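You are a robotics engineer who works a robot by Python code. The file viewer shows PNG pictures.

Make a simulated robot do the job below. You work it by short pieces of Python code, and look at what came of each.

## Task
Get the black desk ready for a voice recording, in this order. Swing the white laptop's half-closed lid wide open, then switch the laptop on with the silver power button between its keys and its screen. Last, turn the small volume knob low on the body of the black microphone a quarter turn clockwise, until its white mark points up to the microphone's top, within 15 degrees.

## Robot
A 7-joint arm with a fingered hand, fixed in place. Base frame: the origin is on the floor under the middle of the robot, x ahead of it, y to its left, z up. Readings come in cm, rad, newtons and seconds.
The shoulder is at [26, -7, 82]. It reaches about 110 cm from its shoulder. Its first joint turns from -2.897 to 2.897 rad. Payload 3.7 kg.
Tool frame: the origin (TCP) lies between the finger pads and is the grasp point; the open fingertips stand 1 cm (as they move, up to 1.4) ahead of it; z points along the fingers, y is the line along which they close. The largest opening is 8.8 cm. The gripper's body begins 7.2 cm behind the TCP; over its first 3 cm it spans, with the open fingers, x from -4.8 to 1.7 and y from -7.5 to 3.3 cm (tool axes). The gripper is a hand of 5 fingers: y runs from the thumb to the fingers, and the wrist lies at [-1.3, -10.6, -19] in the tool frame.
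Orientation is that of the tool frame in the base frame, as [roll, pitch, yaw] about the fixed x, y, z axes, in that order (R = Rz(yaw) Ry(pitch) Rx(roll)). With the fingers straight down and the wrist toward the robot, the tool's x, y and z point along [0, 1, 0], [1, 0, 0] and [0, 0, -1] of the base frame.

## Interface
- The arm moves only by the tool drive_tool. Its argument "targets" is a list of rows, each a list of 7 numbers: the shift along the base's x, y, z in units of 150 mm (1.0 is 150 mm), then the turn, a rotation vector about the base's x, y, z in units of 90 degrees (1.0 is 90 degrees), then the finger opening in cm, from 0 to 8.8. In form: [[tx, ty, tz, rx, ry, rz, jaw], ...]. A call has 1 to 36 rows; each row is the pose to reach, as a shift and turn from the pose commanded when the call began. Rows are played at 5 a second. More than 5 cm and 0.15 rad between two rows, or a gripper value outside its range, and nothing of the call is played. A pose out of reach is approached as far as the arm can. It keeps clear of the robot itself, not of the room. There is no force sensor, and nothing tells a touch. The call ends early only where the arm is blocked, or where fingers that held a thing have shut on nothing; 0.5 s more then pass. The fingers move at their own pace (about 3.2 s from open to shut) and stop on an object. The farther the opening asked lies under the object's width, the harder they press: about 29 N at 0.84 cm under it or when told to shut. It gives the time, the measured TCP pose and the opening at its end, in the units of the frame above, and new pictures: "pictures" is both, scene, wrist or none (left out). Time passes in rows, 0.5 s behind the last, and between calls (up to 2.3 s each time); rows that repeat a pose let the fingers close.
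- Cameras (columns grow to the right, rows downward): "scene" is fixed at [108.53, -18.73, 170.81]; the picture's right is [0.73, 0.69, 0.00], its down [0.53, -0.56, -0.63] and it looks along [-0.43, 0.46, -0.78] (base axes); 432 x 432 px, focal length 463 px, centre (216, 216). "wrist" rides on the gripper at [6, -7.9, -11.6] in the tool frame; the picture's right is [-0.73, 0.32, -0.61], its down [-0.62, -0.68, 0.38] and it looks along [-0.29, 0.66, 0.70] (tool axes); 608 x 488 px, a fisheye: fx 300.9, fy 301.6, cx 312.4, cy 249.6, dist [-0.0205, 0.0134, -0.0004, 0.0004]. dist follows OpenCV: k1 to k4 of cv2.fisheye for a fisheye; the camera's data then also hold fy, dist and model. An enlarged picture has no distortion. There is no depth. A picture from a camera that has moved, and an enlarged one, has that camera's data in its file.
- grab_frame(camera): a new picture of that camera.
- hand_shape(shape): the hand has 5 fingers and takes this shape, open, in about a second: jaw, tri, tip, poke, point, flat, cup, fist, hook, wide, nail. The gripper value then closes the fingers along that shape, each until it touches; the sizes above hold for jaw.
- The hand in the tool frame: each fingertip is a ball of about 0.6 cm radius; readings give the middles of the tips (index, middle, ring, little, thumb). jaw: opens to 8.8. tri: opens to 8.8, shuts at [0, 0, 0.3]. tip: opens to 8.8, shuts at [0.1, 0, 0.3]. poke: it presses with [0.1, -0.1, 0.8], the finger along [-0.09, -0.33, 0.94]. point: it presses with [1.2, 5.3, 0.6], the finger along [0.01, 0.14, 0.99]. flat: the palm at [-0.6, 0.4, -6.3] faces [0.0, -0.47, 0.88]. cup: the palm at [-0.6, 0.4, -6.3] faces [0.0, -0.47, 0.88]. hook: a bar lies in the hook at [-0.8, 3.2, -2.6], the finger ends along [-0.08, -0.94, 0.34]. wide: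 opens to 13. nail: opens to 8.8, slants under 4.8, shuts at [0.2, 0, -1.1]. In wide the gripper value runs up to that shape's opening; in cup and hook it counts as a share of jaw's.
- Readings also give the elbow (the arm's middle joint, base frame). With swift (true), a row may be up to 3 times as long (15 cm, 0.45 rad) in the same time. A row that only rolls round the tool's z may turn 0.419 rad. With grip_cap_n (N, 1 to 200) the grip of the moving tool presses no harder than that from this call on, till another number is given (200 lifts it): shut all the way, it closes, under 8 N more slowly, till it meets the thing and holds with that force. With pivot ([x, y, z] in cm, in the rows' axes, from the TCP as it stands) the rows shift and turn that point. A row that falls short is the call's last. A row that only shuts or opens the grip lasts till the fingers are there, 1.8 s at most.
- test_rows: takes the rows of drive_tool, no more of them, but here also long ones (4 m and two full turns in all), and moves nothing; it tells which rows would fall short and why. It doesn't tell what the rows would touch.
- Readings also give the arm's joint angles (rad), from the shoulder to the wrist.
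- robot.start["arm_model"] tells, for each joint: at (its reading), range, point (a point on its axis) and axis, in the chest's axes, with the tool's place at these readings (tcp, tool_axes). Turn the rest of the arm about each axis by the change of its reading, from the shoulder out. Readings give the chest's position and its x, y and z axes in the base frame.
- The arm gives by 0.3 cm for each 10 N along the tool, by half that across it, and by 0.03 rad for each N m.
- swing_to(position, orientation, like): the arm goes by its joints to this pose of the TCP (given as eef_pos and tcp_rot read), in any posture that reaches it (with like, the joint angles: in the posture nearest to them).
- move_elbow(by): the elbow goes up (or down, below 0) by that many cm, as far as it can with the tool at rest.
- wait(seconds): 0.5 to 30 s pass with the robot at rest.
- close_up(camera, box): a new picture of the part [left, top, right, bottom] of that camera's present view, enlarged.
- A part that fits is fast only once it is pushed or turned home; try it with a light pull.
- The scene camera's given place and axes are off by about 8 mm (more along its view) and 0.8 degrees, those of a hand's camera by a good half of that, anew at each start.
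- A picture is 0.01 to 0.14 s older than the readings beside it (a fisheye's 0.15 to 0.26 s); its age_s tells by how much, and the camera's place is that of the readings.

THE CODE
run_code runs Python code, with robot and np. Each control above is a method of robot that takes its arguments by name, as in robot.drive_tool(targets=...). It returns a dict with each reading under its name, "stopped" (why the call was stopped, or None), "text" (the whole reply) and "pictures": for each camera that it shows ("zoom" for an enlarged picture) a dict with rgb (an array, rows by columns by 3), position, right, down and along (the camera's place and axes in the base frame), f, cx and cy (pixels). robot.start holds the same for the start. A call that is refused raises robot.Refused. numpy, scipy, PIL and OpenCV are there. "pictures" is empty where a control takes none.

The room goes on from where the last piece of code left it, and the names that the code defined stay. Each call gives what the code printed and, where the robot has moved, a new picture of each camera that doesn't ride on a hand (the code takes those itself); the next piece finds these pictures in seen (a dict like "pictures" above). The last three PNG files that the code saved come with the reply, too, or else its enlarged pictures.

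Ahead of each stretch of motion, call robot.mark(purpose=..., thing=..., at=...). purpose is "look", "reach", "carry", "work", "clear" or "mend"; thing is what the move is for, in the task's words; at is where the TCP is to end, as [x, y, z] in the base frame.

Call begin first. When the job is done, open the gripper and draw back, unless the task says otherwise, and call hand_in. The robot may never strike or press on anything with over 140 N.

Request:
begin()

```text
The code runs in /workdir/runs/start0.
t: 0.0
eef_pos: [38.46, 28.48, 132.41]
tcp_rot: [3.141, 0.0, 1.574]
width: 8.76
shape: jaw
fingertips: [[0.52, 4.84, 0.16], [-0.9, 4.99, 0.31], [-2.32, 5.01, 0.05], [-3.55, 4.82, -1.55], [0.03, -4.97, 0.07]]
joint angles: [0.38, -0.529, 0.901, 1.201, 0.079, 1.712, 0.602]
elbow: [7.69, 4.11, 123.55]
chest position: [26.1, 0.07, 81.93]
chest axes: [[1.0, 0.0004, -0.0005], [-0.0004, 1.0, -0.0003], [0.0005, 0.0003, 1.0]]
at 0 s; pictures: scene
```

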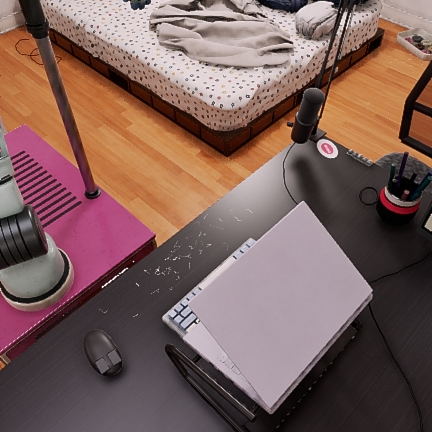

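```python
import json
from PIL import Image
s=robot.start
for k,v in s.items():
    if k not in('pictures','text'): print(k,v)
p=s['pictures']['scene']
print({k:v for k,v in p.items() if k!='rgb'})
w=robot.grab_frame(camera='wrist')
print(w['text'])
p=w['pictures']['wrist']
print({k:v for k,v in p.items() if k!='rgb'})
W0=p
Image.fromarray(p['rgb']).save('w0.png')
z=robot.close_up(camera='scene',box=[150,190,390,430])
Z1=z['pictures']['zoom']; print({k:v for k,v in Z1.items() if k!='rgb'},Z1['rgb'].shape)
Image.fromarray(Z1['rgb']).save('z1.png')
z=robot.close_up(camera='scene',box=[270,75,350,155])
Z2=z['pictures']['zoom']
Image.fromarray(Z2['rgb']).save('z2.png')
```

```text
stopped None
t 0.0
eef_pos [38.46, 28.48, 132.41]
tcp_rot [3.141, 0.0, 1.574]
width 8.76
shape jaw
fingertips [[0.52, 4.84, 0.16], [-0.9, 4.99, 0.31], [-2.32, 5.01, 0.05], [-3.55, 4.82, -1.55], [0.03, -4.97, 0.07]]
joint angles [0.38, -0.529, 0.901, 1.201, 0.079, 1.712, 0.602]
elbow [7.69, 4.11, 123.55]
chest position [26.1, 0.07, 81.93]
chest axes [[1.0, 0.0004, -0.0005], [-0.0004, 1.0, -0.0003], [0.0005, 0.0003, 1.0]]
arm_model {'at': [0.38066, -0.52953, 0.90129, 1.20166, 0.07784, 1.71164, 0.60179], 'range': [[-2.86234, 2.86234], [-1.46608, 2.05949], [-2.56563, 2.56563], [0.03491, 2.56563], [-2.86234, 2.86234], [-2.00713, 2.00713], [-3.00197, 3.00197]], 'point': [[-0.04, -7.02, -15.95], [-0.04, -7.02, 0.05], [-6.61, -4.4, 12.12], [-18.64, 3.93, 41.6], [-14.17, 11.29, 52.49], [1.74, 27.07, 69.49], [5.96, 27.07, 63.9]], 'axis': [[0.0005, 0.0003, -1.0], [0.3715, 0.9284, 0.0005], [-0.4695, 0.1874, 0.8628], [-0.3976, 0.8277, -0.3961], [0.5659, 0.561, 0.6043], [-0.4525, 0.8239, -0.3412], [0.603, 0.0008, -0.7977]], 'slides': [False, False, False, False, False, False, False], 'tcp': [12.36, 28.34, 50.52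], 'tool_axes': [[-0.001, 1.0, 0.0002], [1.0, 0.001, 0.0015], [0.0015, 0.0002, -1.0]]}
{'position': array([108.53, -18.73, 170.81]), 'right': array([0.7256, 0.6881, 0.    ]), 'down': array([ 0.5333, -0.5624, -0.6319]), 'along': array([-0.4348,  0.4585, -0.7751]), 'f': 463.4, 'cx': 216.0, 'cy': 216.0, 'age_s': 0.078}
taken
{'position': array([ 30.7 ,  34.27, 144.16]), 'right': array([ 0.3236, -0.7261,  0.6067]), 'down': array([-0.6799, -0.6244, -0.3846]), 'along': array([ 0.658 , -0.2881, -0.6958]), 'f': 300.9, 'cx': 312.4, 'cy': 249.6, 'fy': 301.6, 'dist': array([-0.0205,  0.0134, -0.0004,  0.0004]), 'model': 'fisheye', 'age_s': 0.189}
{'position': array([108.53, -18.73, 170.81]), 'right': array([0.7256, 0.6881, 0.    ]), 'down': array([ 0.5333, -0.5624, -0.6319]), 'along': array([-0.4348,  0.4585, -0.7751]), 'f': 834.1, 'cx': 118.8, 'cy': 46.8, 'age_s': 0.078} (432, 432, 3)
at 0 s; pictures: w0.png, z1.png, z2.png
```

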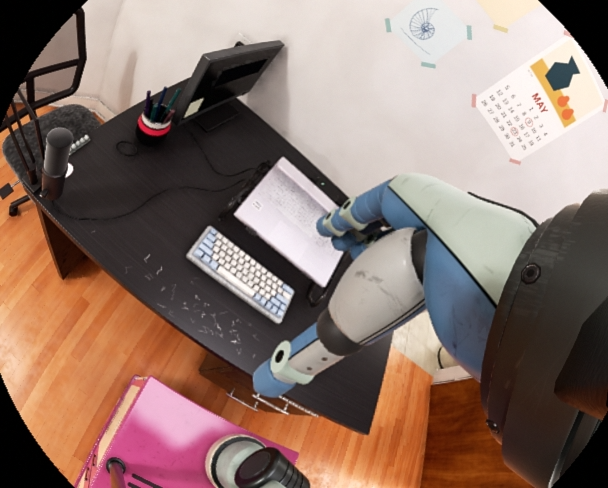

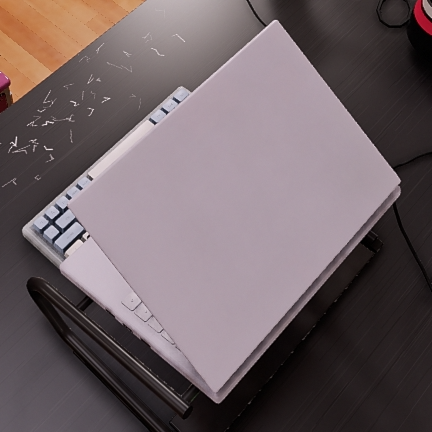

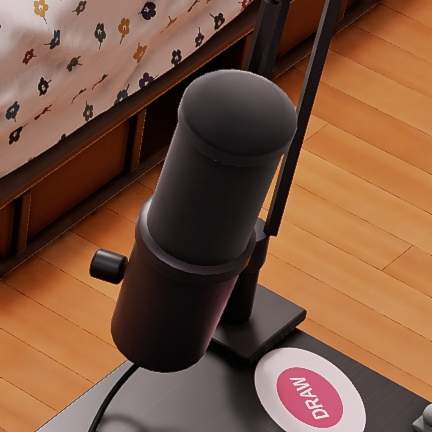

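```python
def cu(cam,box,name=None,scale=1):
    z=robot.close_up(camera=cam,box=box)['pictures']['zoom']
    if name:
        im=Image.fromarray(z['rgb'])
        if scale!=1: im=im.resize((im.width*scale,im.height*scale),Image.LANCZOS)
        im.save(name)
    return z
def info(p): return {k:(v.shape if k=='rgb' else v) for k,v in p.items()}
WA=cu('wrist',[210,140,370,310],'wa.png',2); print(info(WA))
WB=cu('wrist',[15,115,105,205],'wb.png',2); print(info(WB))
SA=cu('scene',[150,190,390,430],'sa.png',2)
```

```text
{'position': array([ 30.7 ,  34.27, 144.16]), 'right': array([ 0.3236, -0.7261,  0.6067]), 'down': array([-0.6799, -0.6244, -0.3846]), 'along': array([ 0.658 , -0.2881, -0.6958]), 'f': 995.5, 'cx': 388.3, 'cy': 396.5, 'age_s': 0.189, 'rgb': (608, 608, 3)}
{'position': array([ 30.7 ,  34.27, 144.16]), 'right': array([ 0.3236, -0.7261,  0.6067]), 'down': array([-0.6799, -0.6244, -0.3846]), 'along': array([ 0.658 , -0.2881, -0.6958]), 'f': 669.4, 'cx': 1170.1, 'cy': 628.3, 'age_s': 0.189, 'rgb': (608, 608, 3)}
at 0 s; pictures: wa.png, wb.png, sa.png
```

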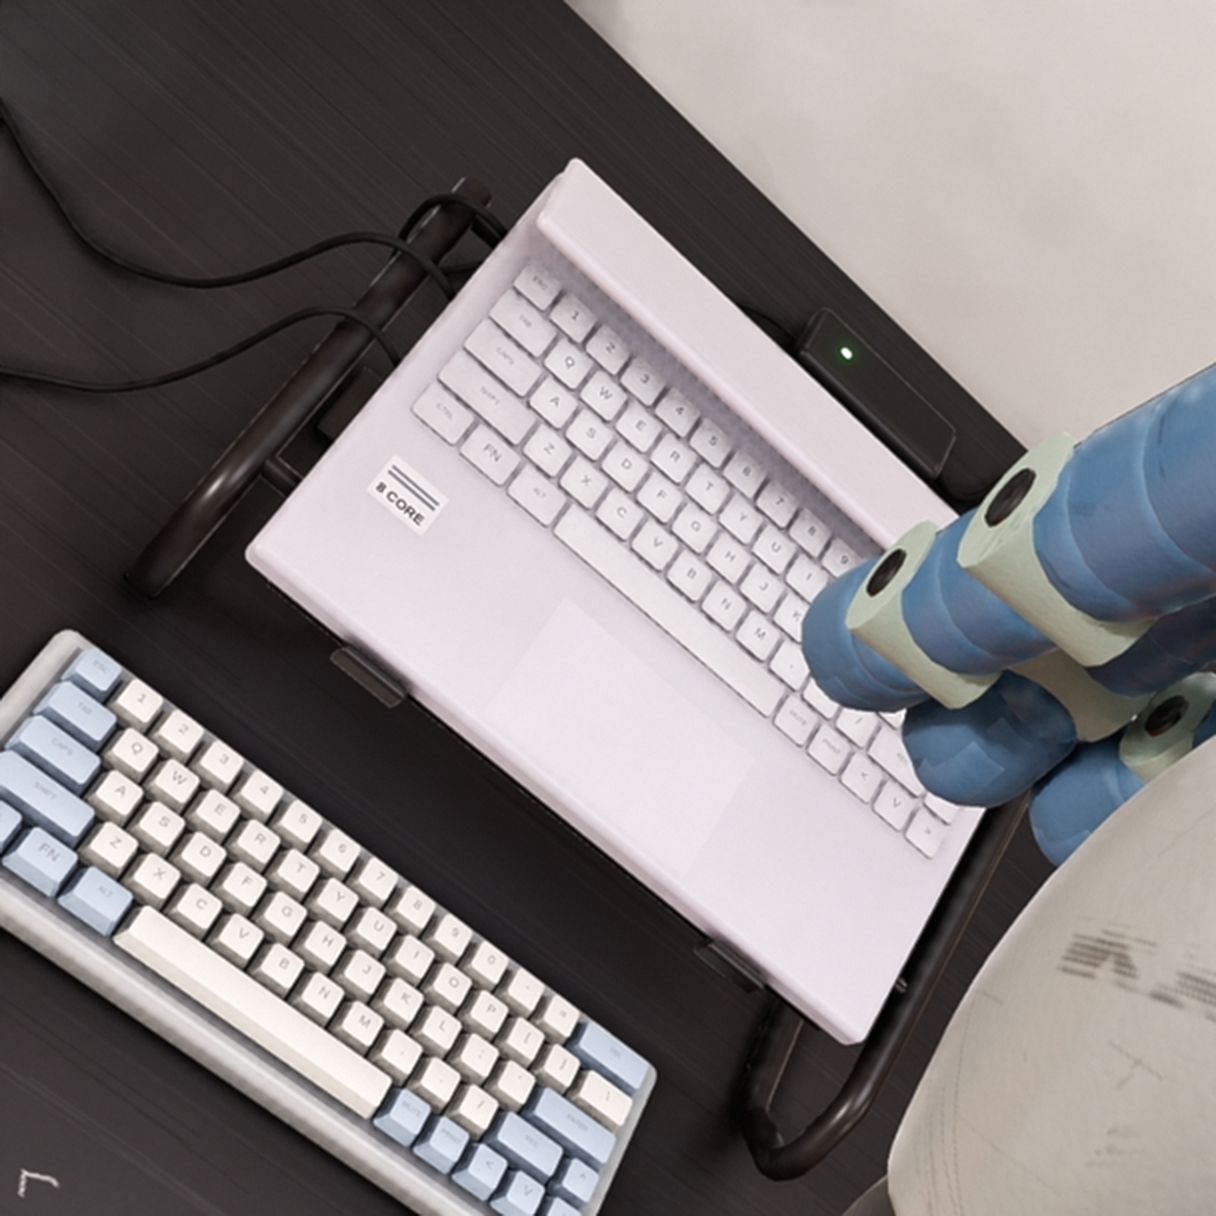

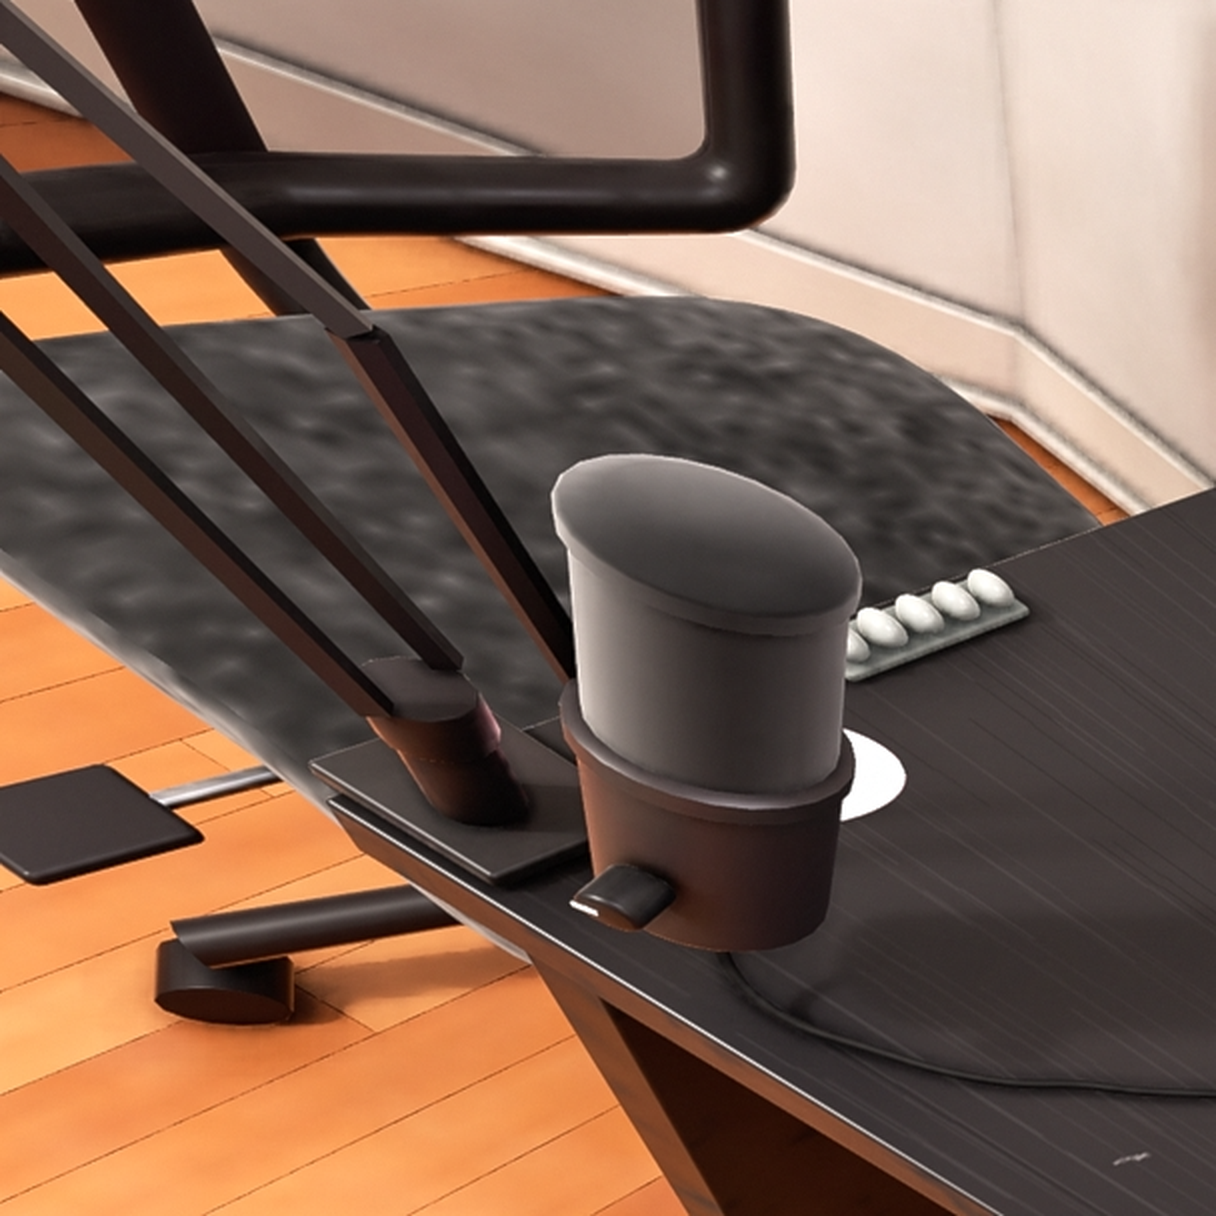

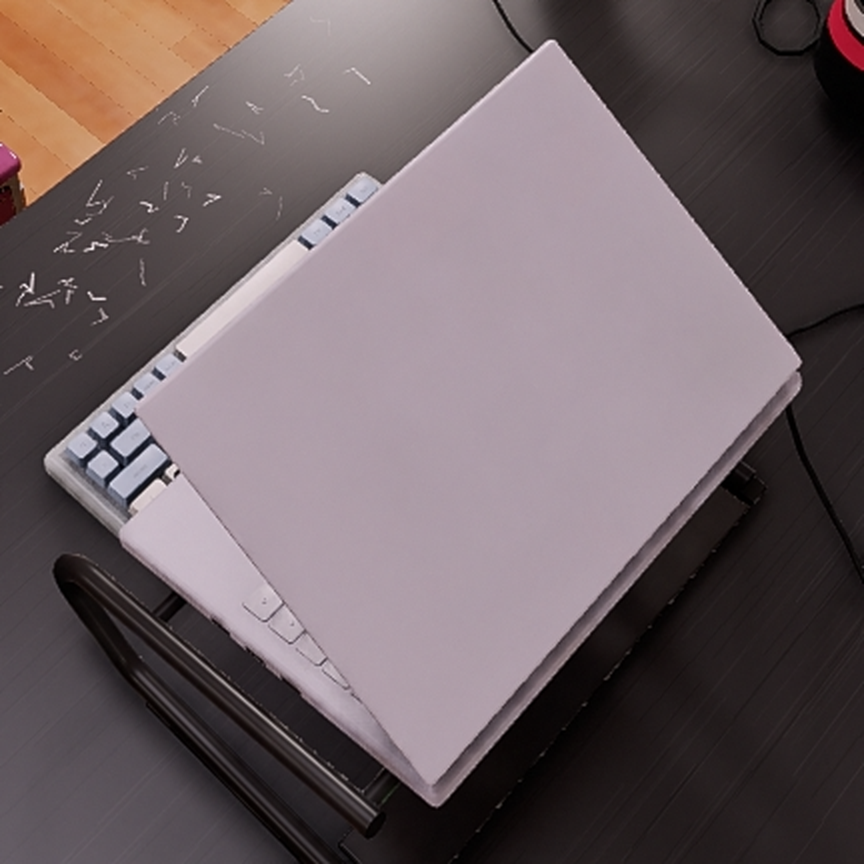

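```python
import cv2
from scipy.spatial.transform import Rotation as Rot
np.set_printoptions(precision=3,suppress=True,linewidth=160)
def ray(p,u,v,s=1):
    u=(u)/s; v=(v)/s
    if p.get('model')=='fisheye':
        K=np.array([[p['f'],0,p['cx']],[0,p['fy'],p['cy']],[0,0,1]])
        x,y=cv2.fisheye.undistortPoints(np.array([[[u,v]]],float),K,np.array(p['dist']))[0,0]
    else:
        x=(u-p['cx'])/p['f']; y=(v-p['cy'])/p.get('fy',p['f'])
    d=x*np.array(p['right'])+y*np.array(p['down'])+np.array(p['along'])
    return np.array(p['position'],float),d/np.linalg.norm(d)
def proj(p,X,s=1):
    X=np.atleast_2d(X)-p['position']
    c=np.stack([X@p['right'],X@p['down'],X@p['along']],1)
    if p.get('model')=='fisheye':
        K=np.array([[p['f'],0,p['cx']],[0,p['fy'],p['cy']],[0,0,1]])
        uv=cv2.fisheye.projectPoints(c[None],np.zeros(3),np.zeros(3),K,np.array(p['dist']))[0][0]
    else:
        uv=np.stack([p['cx']+p['f']*c[:,0]/c[:,2],p['cy']+p.get('fy',p['f'])*c[:,1]/c[:,2]],1)
    return uv*s
def tri(*rs):
    A=np.zeros((3,3));b=np.zeros(3)
    for o,d in rs:
        M=np.eye(3)-np.outer(d,d);A+=M;b+=M@o
    X=np.linalg.solve(A,b)
    return X,[round(float(np.linalg.norm(np.cross(X-o,d))),2) for o,d in rs]
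def onz(r,z):
    o,d=r; return o+d*(z-o[2])/d[2]
print('lid top L',tri(ray(WA,538,222,2),ray(SA,553,41,2)))
print('lid hinge L',tri(ray(WA,576,158,2),ray(SA,802,365,2)))
print('base front R',tri(ray(WA,860,1040,2),ray(SA,121,531,2)))
print('key >',tri(ray(WA,928,831,2),ray(SA,263,602,2)))
print('key v',tri(ray(WA,895,803,2),ray(SA,289,624,2)))
print('kb mute',tri(ray(WA,408,1108,2),ray(SA,168,361,2)))
print('kb <',tri(ray(WA,488,1165,2),ray(SA,126,402,2)))
print('knob',tri(ray(WB,600,915,2),ray(Z2,94,263)))
print('mic top',tri(ray(WB,706,527,2),ray(Z2,240,108)))
print('clamp corner',tri(ray(WB,497,878,2),ray(Z2,213,337)))
```

```text
lid top L (array([ 80.707,  33.597, 104.405]), [0.85, 0.85])
lid hinge L (array([99.221, 33.551, 93.117]), [0.72, 0.72])
base front R (array([77.46 ,  3.799, 87.611]), [0.88, 0.88])
key > (array([86.357,  5.522, 89.999]), [0.69, 0.69])
key v (array([87.809,  6.356, 88.336]), [0.39, 0.39])
kb mute (array([68.172, 16.078, 78.829]), [0.98, 0.98])
kb < (array([68.276, 12.229, 78.822]), [1.03, 1.03])
knob (array([49.792, 72.199, 81.949]), [1.26, 1.26])
mic top (array([56.633, 72.981, 95.128]), [1.0, 1.0])
clamp corner (array([52.268, 81.51 , 71.765]), [1.86, 1.86])
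at 0 s; pictures: none, as the robot has not moved
```

```python
V0={}
V0['lap']=cu('wrist',[228,150,330,252],'a.png',2)
V0['lap2']=cu('wrist',[260,205,362,307])
V0['kb']=cu('wrist',[183,220,298,335])
V0['scr']=cu('wrist',[135,245,260,370],'b.png',2)
V0['pen']=cu('wrist',[100,70,202,172])
V0['mic']=WB
S0={}
S0['scr']=cu('scene',[95,190,265,360],'c.png',3)
S0['scr1']=cu('scene',[130,220,210,300])
S0['scr2']=cu('scene',[185,195,265,275])
S0['kb']=cu('scene',[158,280,238,360])
S0['lapR']=cu('scene',[205,340,285,420])
S0['lapL']=cu('scene',[320,255,400,335])
S0['lidL']=cu('scene',[265,185,345,265])
S0['pen']=cu('scene',[345,140,432,227])
S0['mic']=Z2
```

```text
at 0 s; pictures: a.png, b.png, c.png
```

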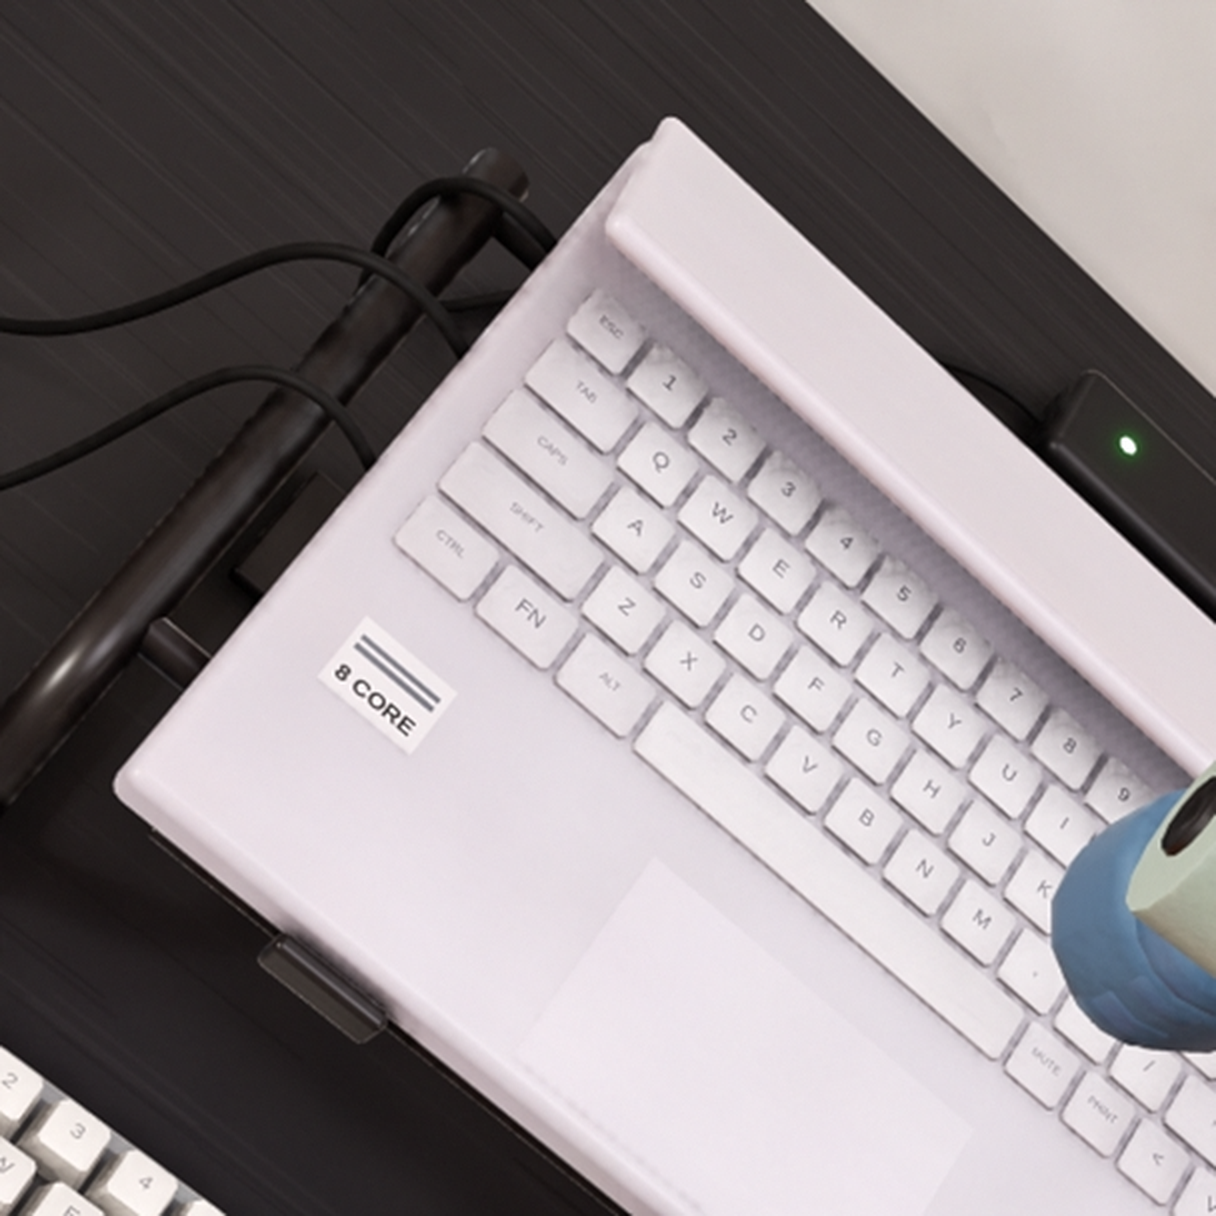

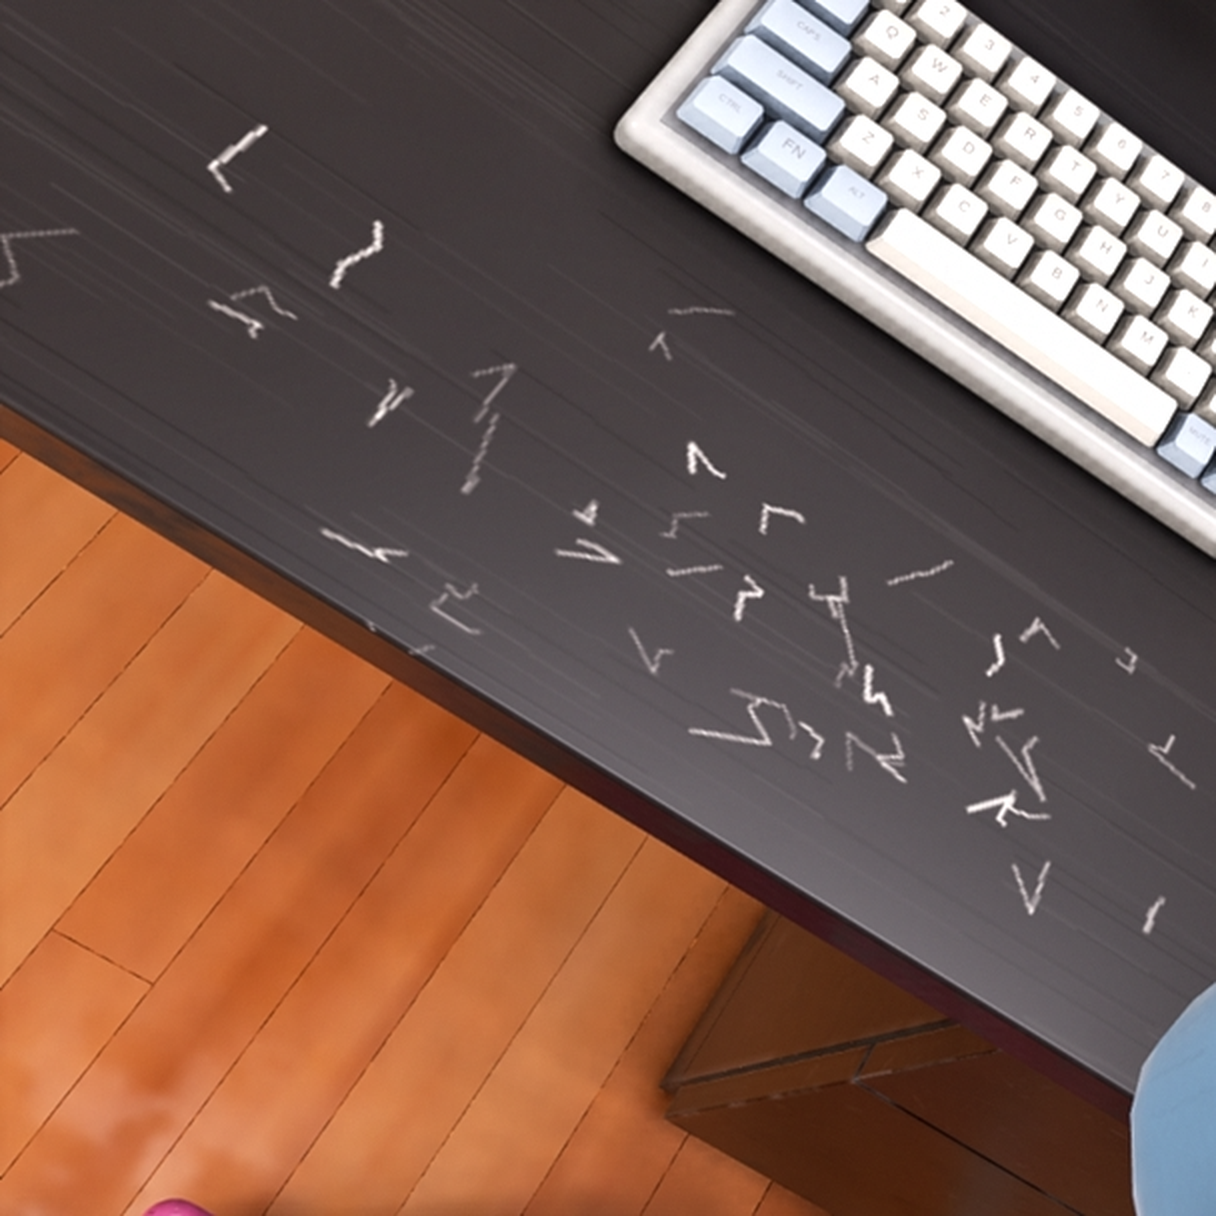

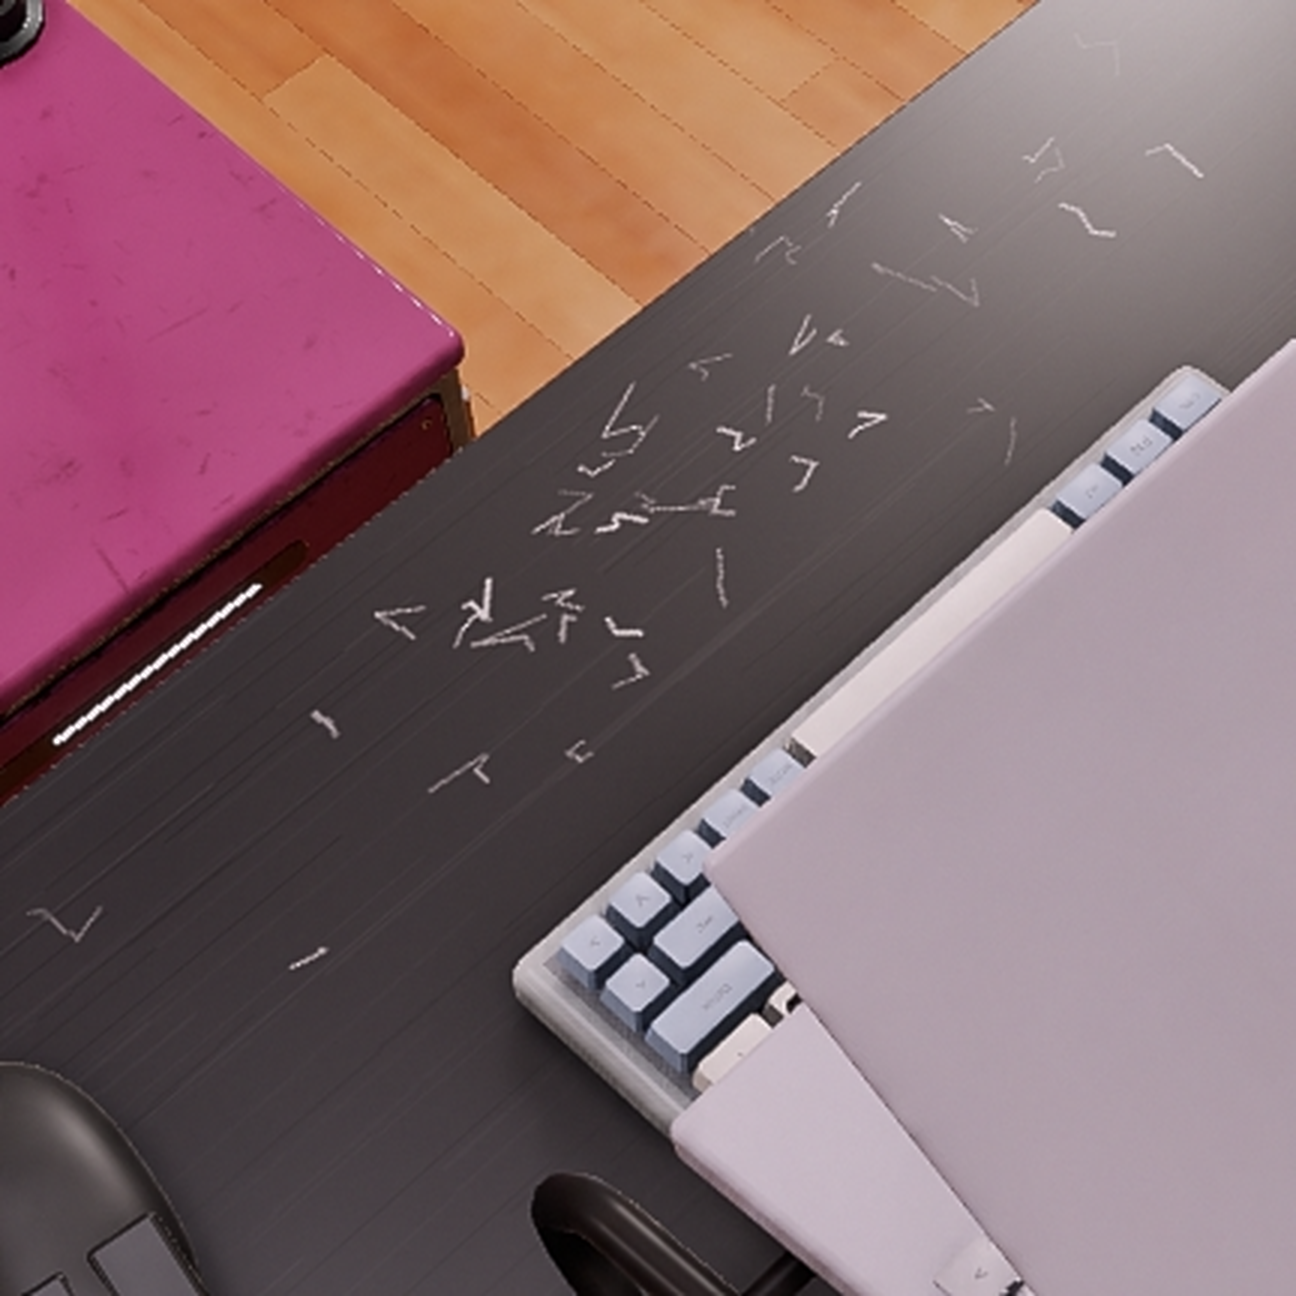

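```python
from scipy.optimize import least_squares
OBS=[]
def ob(name,p,kind,u,v,s): OBS.append((name,p,kind,u/s,v/s))
pairs={'d1':((211,167),(1167,146)),'d2':((265,128),(1202,176)),'d3':((333,286),(1061,205)),'d4':((379,223),(1114,234)),'d5':((1031,912),(376,616)),'d6':((513,366),(977,305)),'d7':((618,560),(792,353)),'d8':((695,444),(885,418)),'d9':((767,507),(815,461)),'d10':((769,742),(603,435)),'d11':((1194,787),(430,792)),'d12':((323,532),(859,184)),'kFN':((794,150),(1141,446)),'kCTRL':((729,104),(1190,402)),'kALT':((856,192),(1091,490)),'kMUTE':((1199,436),(779,773))}
for n,(a,b) in pairs.items():
    ob(n,V0['scr'],'w',*a,2); ob(n,S0['scr'],'s',*b,3)
ob('l>',WA,'w',928,831,2); ob('l>',S0['scr'],'s',980,1274,3)
ob('mictop',WB,'w',706,527,2); ob('mictop',Z2,'s',240,108,1)
CAL={'w':np.zeros(6),'s':np.zeros(6)}
def fix(p,kind,c=None):
    c=CAL[kind] if c is None else c
    A=np.stack([p['right'],p['down'],p['along']],1)
    B=A@Rot.from_rotvec(c[3:]).as_matrix()
    q=dict(p); q['position']=p['position']+A@c[:3]; q['right'],q['down'],q['along']=B.T
    return q
def ba(verbose=True,sig=0.0012):
    global PTS
    names=sorted({o[0] for o in OBS if sum(1 for k in OBS if k[0]==o[0])>1})
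    obs=[o for o in OBS if o[0] in names]
    X0=[tri(*[ray(fix(o[1],o[2]),o[3],o[4]) for o in obs if o[0]==n])[0] for n in names]
    idx=np.array([names.index(o[0]) for o in obs])
    As=np.array([np.stack([o[1]['right'],o[1]['down'],o[1]['along']],1) for o in obs])
    Ps=np.array([o[1]['position'] for o in obs])
    dc=np.array([A.T@ray(o[1],o[3],o[4])[1] for A,o in zip(As,obs)])
    isw=np.array([o[2]=='w' for o in obs])
    views=sorted({tuple(o[1]['position']) for o in obs if o[2]=='w'})
    vi=np.array([views.index(tuple(o[1]['position'])) if o[2]=='w' else 0 for o in obs])
    wt=np.array([0.2 if o[0] in('mictop',) else 1 for o in obs])
    dm=np.array([n[0]=='d' for n in names])
    nv=len(views)
    def res(x):
        cw,cs=x[:6],x[6:12]; zd=x[12]; vv=x[13:13+6*nv].reshape(-1,6); X=x[13+6*nv:].reshape(-1,3)
        c=np.where(isw[:,None],cw+vv[vi],cs)
        o=Ps+np.einsum('nij,nj->ni',As,c[:,:3])
        d=np.einsum('nij,nj->ni',As,Rot.from_rotvec(c[:,3:]).apply(dc))
        e=X[idx]-o; e/=np.linalg.norm(e,axis=1)[:,None]
        r=(np.cross(e,d)*wt[:,None]/sig).ravel()
        return np.r_[r,cw[:3]/0.3,cw[3:]/0.005,cs[:2]/0.55,cs[2]/0.9,cs[3:]/0.009,(vv[:,:3]/0.05).ravel(),(vv[:,3:]/0.002).ravel(),(X[dm,2]-zd)/0.02]
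    r=least_squares(res,np.r_[CAL['w'],CAL['s'],76,np.zeros(6*nv),np.ravel(X0)],loss='soft_l1',f_scale=2)
    x=r.x; CAL['w']=x[:6];CAL['s']=x[6:12]
    global VV; VV=dict(zip(views,x[13:13+6*nv].reshape(-1,6)))
    PTS=dict(zip(names,x[13+6*nv:].reshape(-1,3)))
    cov=np.linalg.inv(r.jac.T@r.jac); sd=np.sqrt(np.diag(cov))
    global PSD; PSD=dict(zip(names,sd[13+6*nv:].reshape(-1,3)))
    e=np.linalg.norm(res(x)[:3*len(obs)].reshape(-1,3),axis=1)
    if verbose:
        print('w',x[:3],np.degrees(x[3:6]),'sd',sd[:3],np.degrees(sd[3:6]));print('s',x[6:9],np.degrees(x[9:12]),'desk',x[12],sd[12])
        print('rms',np.sqrt((e**2).mean()),'bad',[(o[0],round(k,1)) for o,k in zip(obs,e) if k>2])
def fx(p,kind='w'):
    c=CAL[kind].copy()
    if kind=='w': c=c+VV.get(tuple(p['position']),0)
    return fix(p,kind,c)
ba()
for n in PTS: print(n,PTS[n],PSD[n])
wa,sa=fx(WA),fx(SA,'s')
print('lid top L',tri(ray(wa,540,219,2),ray(sa,553,41,2)))
print('lid hinge L',tri(ray(wa,576,158,2),ray(sa,802,365,2)))
print('base front R',tri(ray(wa,860,1040,2),ray(sa,121,531,2)))
print('knob',tri(ray(fx(WB),600,915,2),ray(fx(Z2,'s'),94,263)))
```

```text
w [-0.011 -0.038 -0.005] [-0.043  0.019  0.223] sd [0.297 0.289 0.292] [0.257 0.278 0.283]
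s [-0.123  0.051  0.013] [-0.04  -1.15  -0.377] desk 75.54830492200365 0.9509733879710058
rms 0.22210866443396443 bad []
d1 [57.85  43.392 75.548] [0.501 0.523 0.951]
d10 [52.856 21.192 75.549] [0.464 0.443 0.951]
d11 [58.922  8.499 75.548] [0.489 0.475 0.951]
d12 [51.225 34.668 75.547] [0.465 0.469 0.951]
d2 [59.66  43.155 75.548] [0.51  0.522 0.951]
d3 [56.971 38.847 75.548] [0.491 0.492 0.951]
d4 [59.223 39.121 75.549] [0.503 0.494 0.951]
d5 [52.815 11.467 75.548] [0.465 0.465 0.951]
d6 [57.935 33.658 75.548] [0.491 0.466 0.951]
d7 [54.894 27.872 75.548] [0.473 0.447 0.951]
d8 [59.05  28.108 75.549] [0.492 0.448 0.951]
d9 [58.666 25.241 75.55 ] [0.489 0.444 0.951]
kALT [67.371 29.071 78.867] [0.522 0.443 0.893]
kCTRL [67.283 33.789 78.779] [0.527 0.458 0.897]
kFN [67.318 31.391 78.809] [0.525 0.449 0.895]
kMUTE [67.612 15.206 78.859] [0.515 0.44  0.891]
l> [85.702  4.987 90.115] [0.585 0.452 0.768]
mictop [55.477 70.721 96.64 ] [0.671 1.016 1.076]
lid top L (array([ 79.651,  32.901, 104.812]), [0.01, 0.01])
lid hinge L (array([97.975, 32.879, 93.582]), [0.04, 0.04])
base front R (array([76.845,  3.141, 87.663]), [0.02, 0.02])
knob (array([48.825, 69.914, 83.702]), [0.07, 0.07])
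at 0 s; pictures: none, as the robot has not moved
```

```python
print('lid top R',onz(ray(sa,137,408,2),104.81))
print('lid hinge R',onz(ray(sa,430,788,2),93.58))
print('base front L',onz(ray(wa,247,549,2),87.66))
def ony(r,y):
    o,d=r; return o+d*(y-o[1])/d[1]
print('base rear R',ony(ray(sa,438,806,2),3.1), 'rear L',ony(ray(sa,802,385,2),32.9))
print('desk back',onz(ray(wa,563,0,2),75.55),onz(ray(wa,1025,445,2),75.55))
w0=fx(W0)
for uv in[(25,190),(368,433),(150,316)]: print('desk',onz(ray(w0,*uv),75.55))
AM=robot.start['arm_model']; CH=np.array(robot.start['chest position'])
q0=np.array(AM['at']);PA=np.array(AM['point']);AX=np.array(AM['axis']);AX/=np.linalg.norm(AX,axis=1)[:,None];RG=np.array(AM['range'])
T0=np.array(AM['tcp']);R0=Rot.from_matrix(np.array(AM['tool_axes']).T).as_matrix()
def fk(q,full=False):
    R=np.eye(3);t=np.zeros(3);js=[]
    for i in range(7):
        js.append(R@PA[i]+t+CH)
        Ri=Rot.from_rotvec(AX[i]*(q[i]-q0[i])).as_matrix()
        t=t+R@(PA[i]-Ri@PA[i]);R=R@Ri
    return (R@T0+t+CH,R@R0,np.array(js)) if full else (R@T0+t+CH,R@R0)
def ik(p,R,qs,w=0.05):
    def f(q):
        a,b=fk(q); return np.r_[a-p,30*Rot.from_matrix(b@R.T).as_rotvec(),w*(q-qs)]
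    r=least_squares(f,np.clip(qs,RG[:,0]+1e-3,RG[:,1]-1e-3),bounds=(RG[:,0],RG[:,1]))
    return r.x,np.linalg.norm(r.fun[:6])
print(fk(q0,True))
print('joints in tool',(PA-T0)@R0, AX[6]@R0)
cu('wrist',[230,120,608,488],'a.png',2)
cu('scene',[205,340,285,420],'b.png',2);
```

```text
lid top R [ 79.65   3.06 104.81]
lid hinge R [97.881  2.893 93.58 ]
base front L [76.508 32.979 87.66 ]
base rear R [98.38   3.1   91.611] rear L [98.402 32.9   91.93 ]
desk back [131.906  38.439  75.55 ] [132.098   0.624  75.55 ]
desk [49.17  79.659 75.55 ]
desk [ 50.446 -38.248  75.55 ]
desk [47.781 34.504 75.55 ]
(array([ 38.46,  28.41, 132.45]), array([[-0.001,  1.   ,  0.001],
       [ 1.   ,  0.001,  0.   ],
       [ 0.   ,  0.002, -1.   ]]), array([[ 26.06,  -6.95,  65.98],
       [ 26.06,  -6.95,  81.98],
       [ 19.49,  -4.33,  94.05],
       [  7.46,   4.  , 123.53],
       [ 11.93,  11.36, 134.42],
       [ 27.84,  27.14, 151.42],
       [ 32.06,  27.14, 145.83]]))
joints in tool [[-35.361 -12.535  66.444]
 [-35.358 -12.511  50.444]
 [-32.729 -19.06   38.365]
 [-24.381 -31.038   8.869]
 [-17.023 -26.544  -2.013]
 [ -1.256 -10.593 -18.986]
 [ -1.261  -6.381 -13.39 ]] [0.    0.602 0.799]
at 0 s; pictures: a.png, b.png
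```

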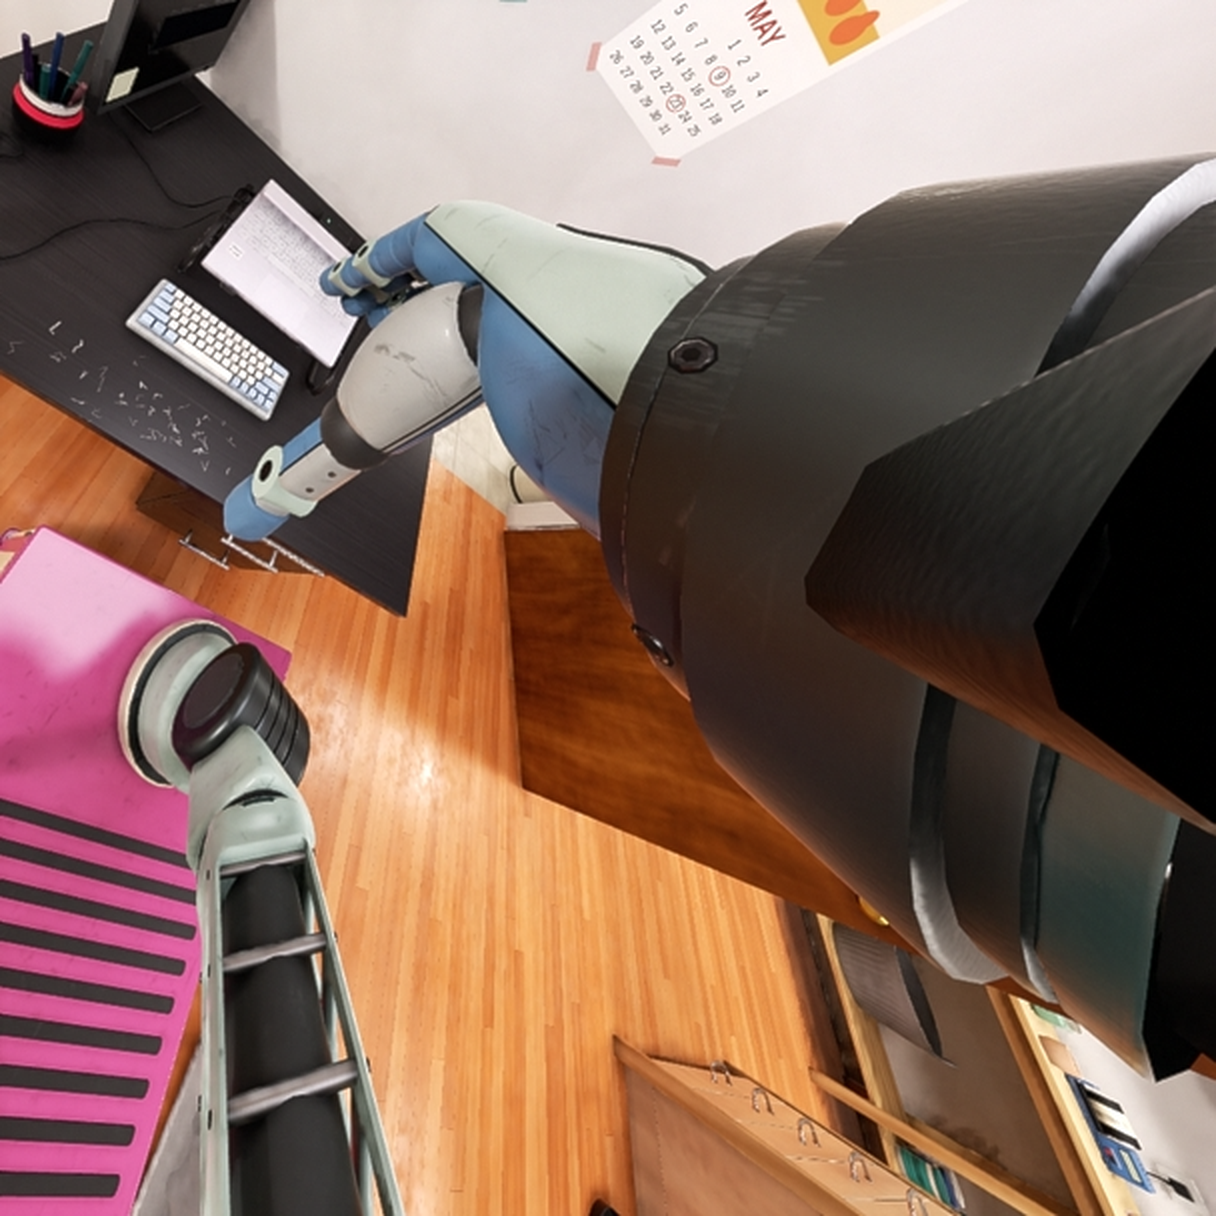

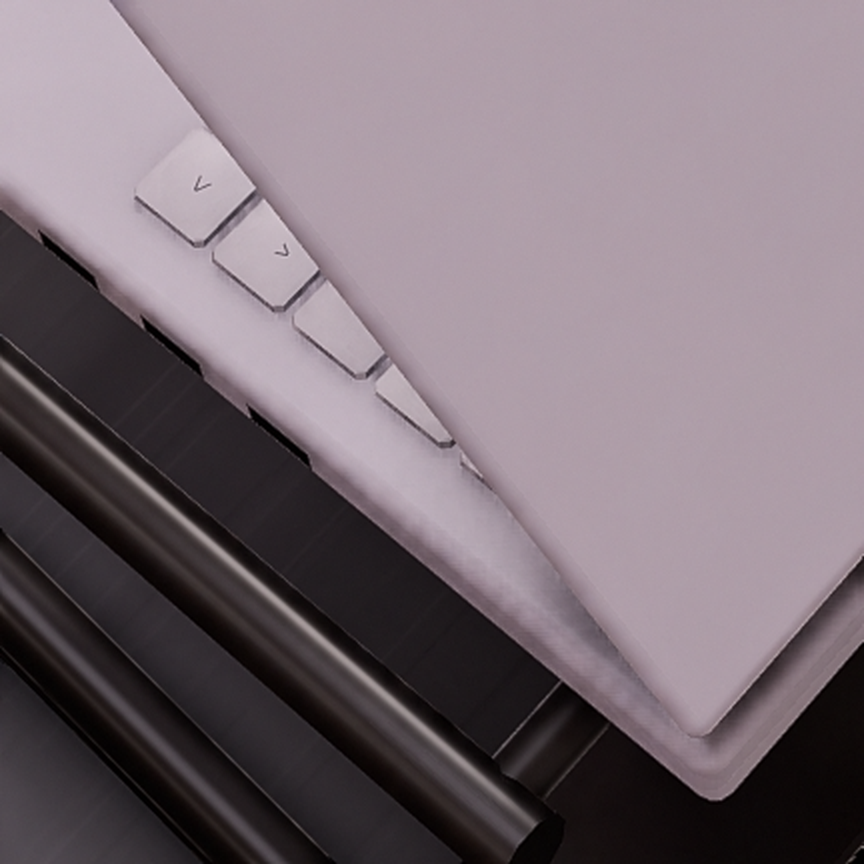

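```python
from scipy.spatial.transform import Slerp
CMD={'p':T0+CH,'R':R0.copy(),'j':8.8}
def Ra(a):
    a=np.radians(a); return np.array([[0,1,0],[np.sin(a),0,np.cos(a)],[np.cos(a),0,-np.sin(a)]]).T
def torows(poses):
    return [[*map(float,(p-CMD['p'])/15),*map(float,Rot.from_matrix(R@CMD['R'].T).as_rotvec()/(np.pi/2)),float(j)] for p,R,j in poses]
def sample(f,vp=4.0,vr=0.12,ease=True,nmin=1):
    ss=np.linspace(0,1,201); P=[f(s) for s in ss]
    c=[0]
    for a,b in zip(P,P[1:]):
        c.append(c[-1]+max(np.linalg.norm(a[0]-b[0])/vp,Rot.from_matrix(a[1].T@b[1]).magnitude()/vr,1e-9))
    c=np.array(c); n=max(nmin,int(np.ceil(c[-1]+(2 if ease else 0))))
    v=np.ones(n)
    if ease:
        v=np.minimum(1,np.minimum(np.arange(1,n+1),np.arange(n,0,-1))/3)
    t=np.cumsum(v)/v.sum()
    return [f(np.interp(k*c[-1],c,ss)) for k in t]
def bez(ps,R1,j1=None,start=None):
    p0,Rs,j0=start if start is not None else (CMD['p'],CMD['R'],CMD['j'])
    j1=j0 if j1 is None else j1
    pts=[np.array(p0,float)]+[np.array(p,float) for p in ps]
    rv=Rot.from_matrix(R1@Rs.T).as_rotvec()
    def f(s):
        q=pts
        while len(q)>1: q=[a*(1-s)+b*s for a,b in zip(q,q[1:])]
        return q[0],Rot.from_rotvec(rv*s).as_matrix()@Rs,j0+(j1-j0)*s
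    return f
LOG=[]
def go(poses):
    global LAST
    r=robot.drive_tool(targets=torows(poses)); LAST=r
    CMD['p'],CMD['R'],CMD['j']=poses[-1]
    Rm=Rot.from_euler('xyz',r['tcp_rot']).as_matrix()
    print(r['text']); print('err',np.array(r['eef_pos'])-CMD['p'],np.degrees(Rot.from_matrix(Rm@CMD['R'].T).as_rotvec()),'stopped',r['stopped'])
    LOG.append((dict(CMD),r))
    return r
def test(poses):
    r=robot.test_rows(targets=torows(poses)); print(r['text'])
pre=np.array([73.5,18,108.2])
P1=sample(bez([[58,20,118],pre],Ra(35),4.5))
print(len(P1))
H=np.array([97.5,18,93.1])
def lidpose(th,al,r=20.0,jaw=4.5,off=0.9):
    t=np.radians(th);u=np.array([-np.cos(t),0,np.sin(t)]);n=np.array([np.sin(t),0,np.cos(t)])
    R=Ra(al); thumb=H+r*u-off*n
    return thumb-R@np.array([0,-(jaw/2+0.6),0.3]),R,jaw
P2=[lidpose(th,35+(th-31)*35/79) for th in np.linspace(31,110,10)]
test(P1+P2)
q=q0
for p,R,j in P1+P2:
    q,e=ik(p,R,q);print(p,q,round(e,3),fk(q,True)[2][3])
```

```text
13
every row is in reach
fingertips at the last pose, as now bent (base frame): [[110.7, 18.5, 115.0], [110.8, 17.1, 114.9], [110.7, 15.7, 115.2], [110.0, 14.4, 116.6], [101.4, 18.0, 111.7]]
[ 39.474  27.977 131.702] [ 0.362 -0.543  0.874  1.252  0.07   1.658  0.589] 0.0 [  6.781   3.76  123.283]
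[ 41.508  27.127 130.206] [ 0.334 -0.569  0.83   1.346  0.057  1.55   0.566] 0.0 [  5.562   3.414 122.78 ]
[ 44.58   25.894 127.966] [ 0.31  -0.603  0.781  1.478  0.039  1.387  0.54 ] 0.0 [  4.059   3.155 122.057]
[ 47.677  24.716 125.731] [ 0.3   -0.632  0.75   1.6    0.021  1.222  0.524] 0.0 [  2.925   3.167 121.41 ]
[ 50.8    23.598 123.502] [ 0.304 -0.654  0.733  1.714  0.002  1.053  0.518] 0.0 [  2.146   3.469 120.863]
[ 53.951  22.544 121.28 ] [ 0.324 -0.671  0.73   1.821 -0.018  0.878  0.521] 0.0 [  1.731   4.127 120.421]
[ 57.13   21.561 119.066] [ 0.362 -0.684  0.742  1.92  -0.038  0.697  0.534] 0.0 [  1.707   5.257 120.061]
[ 60.339  20.656 116.862] [ 0.424 -0.695  0.771  2.012 -0.055  0.508  0.555] 0.0 [  2.131   7.03  119.719]
[ 63.579  19.838 114.671] [ 0.518 -0.707  0.822  2.095 -0.063  0.312  0.581] 0.0 [  3.104   9.627 119.269]
[ 66.852  19.114 112.494] [ 0.645 -0.727  0.898  2.167 -0.052  0.108  0.608] 0.0 [  4.793  13.103 118.555]
[ 70.159  18.498 110.336] [ 0.799 -0.757  0.998  2.225 -0.015 -0.1    0.631] 0.0 [  7.379  17.248 117.441]
[ 72.383  18.152 108.909] [ 0.912 -0.784  1.075  2.255  0.024 -0.237  0.647] 0.0 [  9.648  20.207 116.405]
[ 73.5  18.  108.2] [ 0.97  -0.8    1.117  2.266  0.047 -0.304  0.656] 0.0 [ 10.942  21.71  115.773]
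[ 81.282  18.    105.136] [ 1.247 -0.774  1.339  2.181  0.068 -0.412  0.685] 0.0 [ 19.75   24.576 116.011]
[ 83.109  18.    107.611] [ 1.256 -0.68   1.345  2.083  0.005 -0.29   0.655] 0.0 [ 21.071  21.487 118.835]
[ 85.303  18.    109.792] [ 1.295 -0.589  1.388  1.974 -0.046 -0.166  0.626] 0.0 [ 23.107  18.49  121.171]
[ 87.814  18.    111.625] [ 1.375 -0.506  1.478  1.856 -0.084 -0.042  0.594] 0.0 [ 25.795  15.675 122.966]
[ 90.588  18.    113.065] [ 1.513 -0.436  1.629  1.729 -0.103  0.081  0.554] 0.0 [ 29.044  13.158 124.154]
[ 93.561  18.    114.075] [ 1.713 -0.395  1.836  1.595 -0.079  0.203  0.483] 0.0 [ 32.71   11.25  124.599]
[ 96.667  18.    114.63 ] [ 1.934 -0.401  2.044  1.454  0.003  0.324  0.379] 0.0 [ 36.611  10.38  124.171]
[ 99.836  18.    114.714] [ 2.125 -0.448  2.198  1.304  0.104  0.448  0.282] 0.0 [ 40.7    10.299 122.965]
[102.994  18.    114.321] [ 2.279 -0.519  2.302  1.145  0.191  0.577  0.215] 0.0 [ 45.011  10.418 121.105]
[106.07   18.    113.458] [ 2.408 -0.607  2.373  0.969  0.26   0.713  0.179] 0.0 [ 49.561  10.324 118.596]
at 0 s; pictures: scene
```

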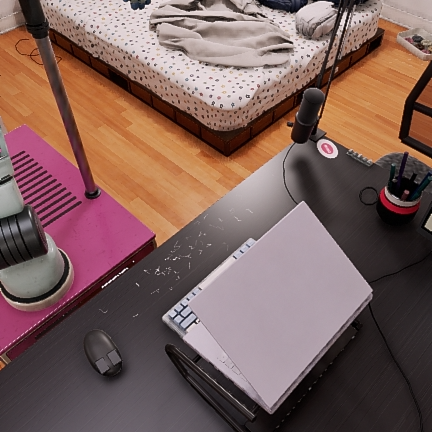

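```python
SC=fx(robot.start['pictures']['scene'],'s')
print(tri(ray(SC,92,192),ray(w0,116,466)))
pl=cu('scene',[0,0,110,110],'a.png',2)
pw=cu('wrist',[70,408,170,488],'b.png',2)
X=tri(ray(SC,92,192),ray(w0,116,466))[0]
for z in range(66,140,8): print(z,proj(SC,[X[0],X[1],z]))
```

```text
(array([11.391, 22.795, 63.113]), [0.11, 0.11])
66 [[ 90.34  185.782]]
74 [[ 84.346 167.341]]
82 [[ 77.784 147.153]]
90 [[ 70.569 124.956]]
98 [[ 62.598 100.435]]
106 [[53.747 73.204]]
114 [[43.861 42.789]]
122 [[32.746  8.596]]
130 [[ 20.16  -30.126]]
138 [[  5.788 -74.34 ]]
at 0 s; pictures: a.png, b.png
```

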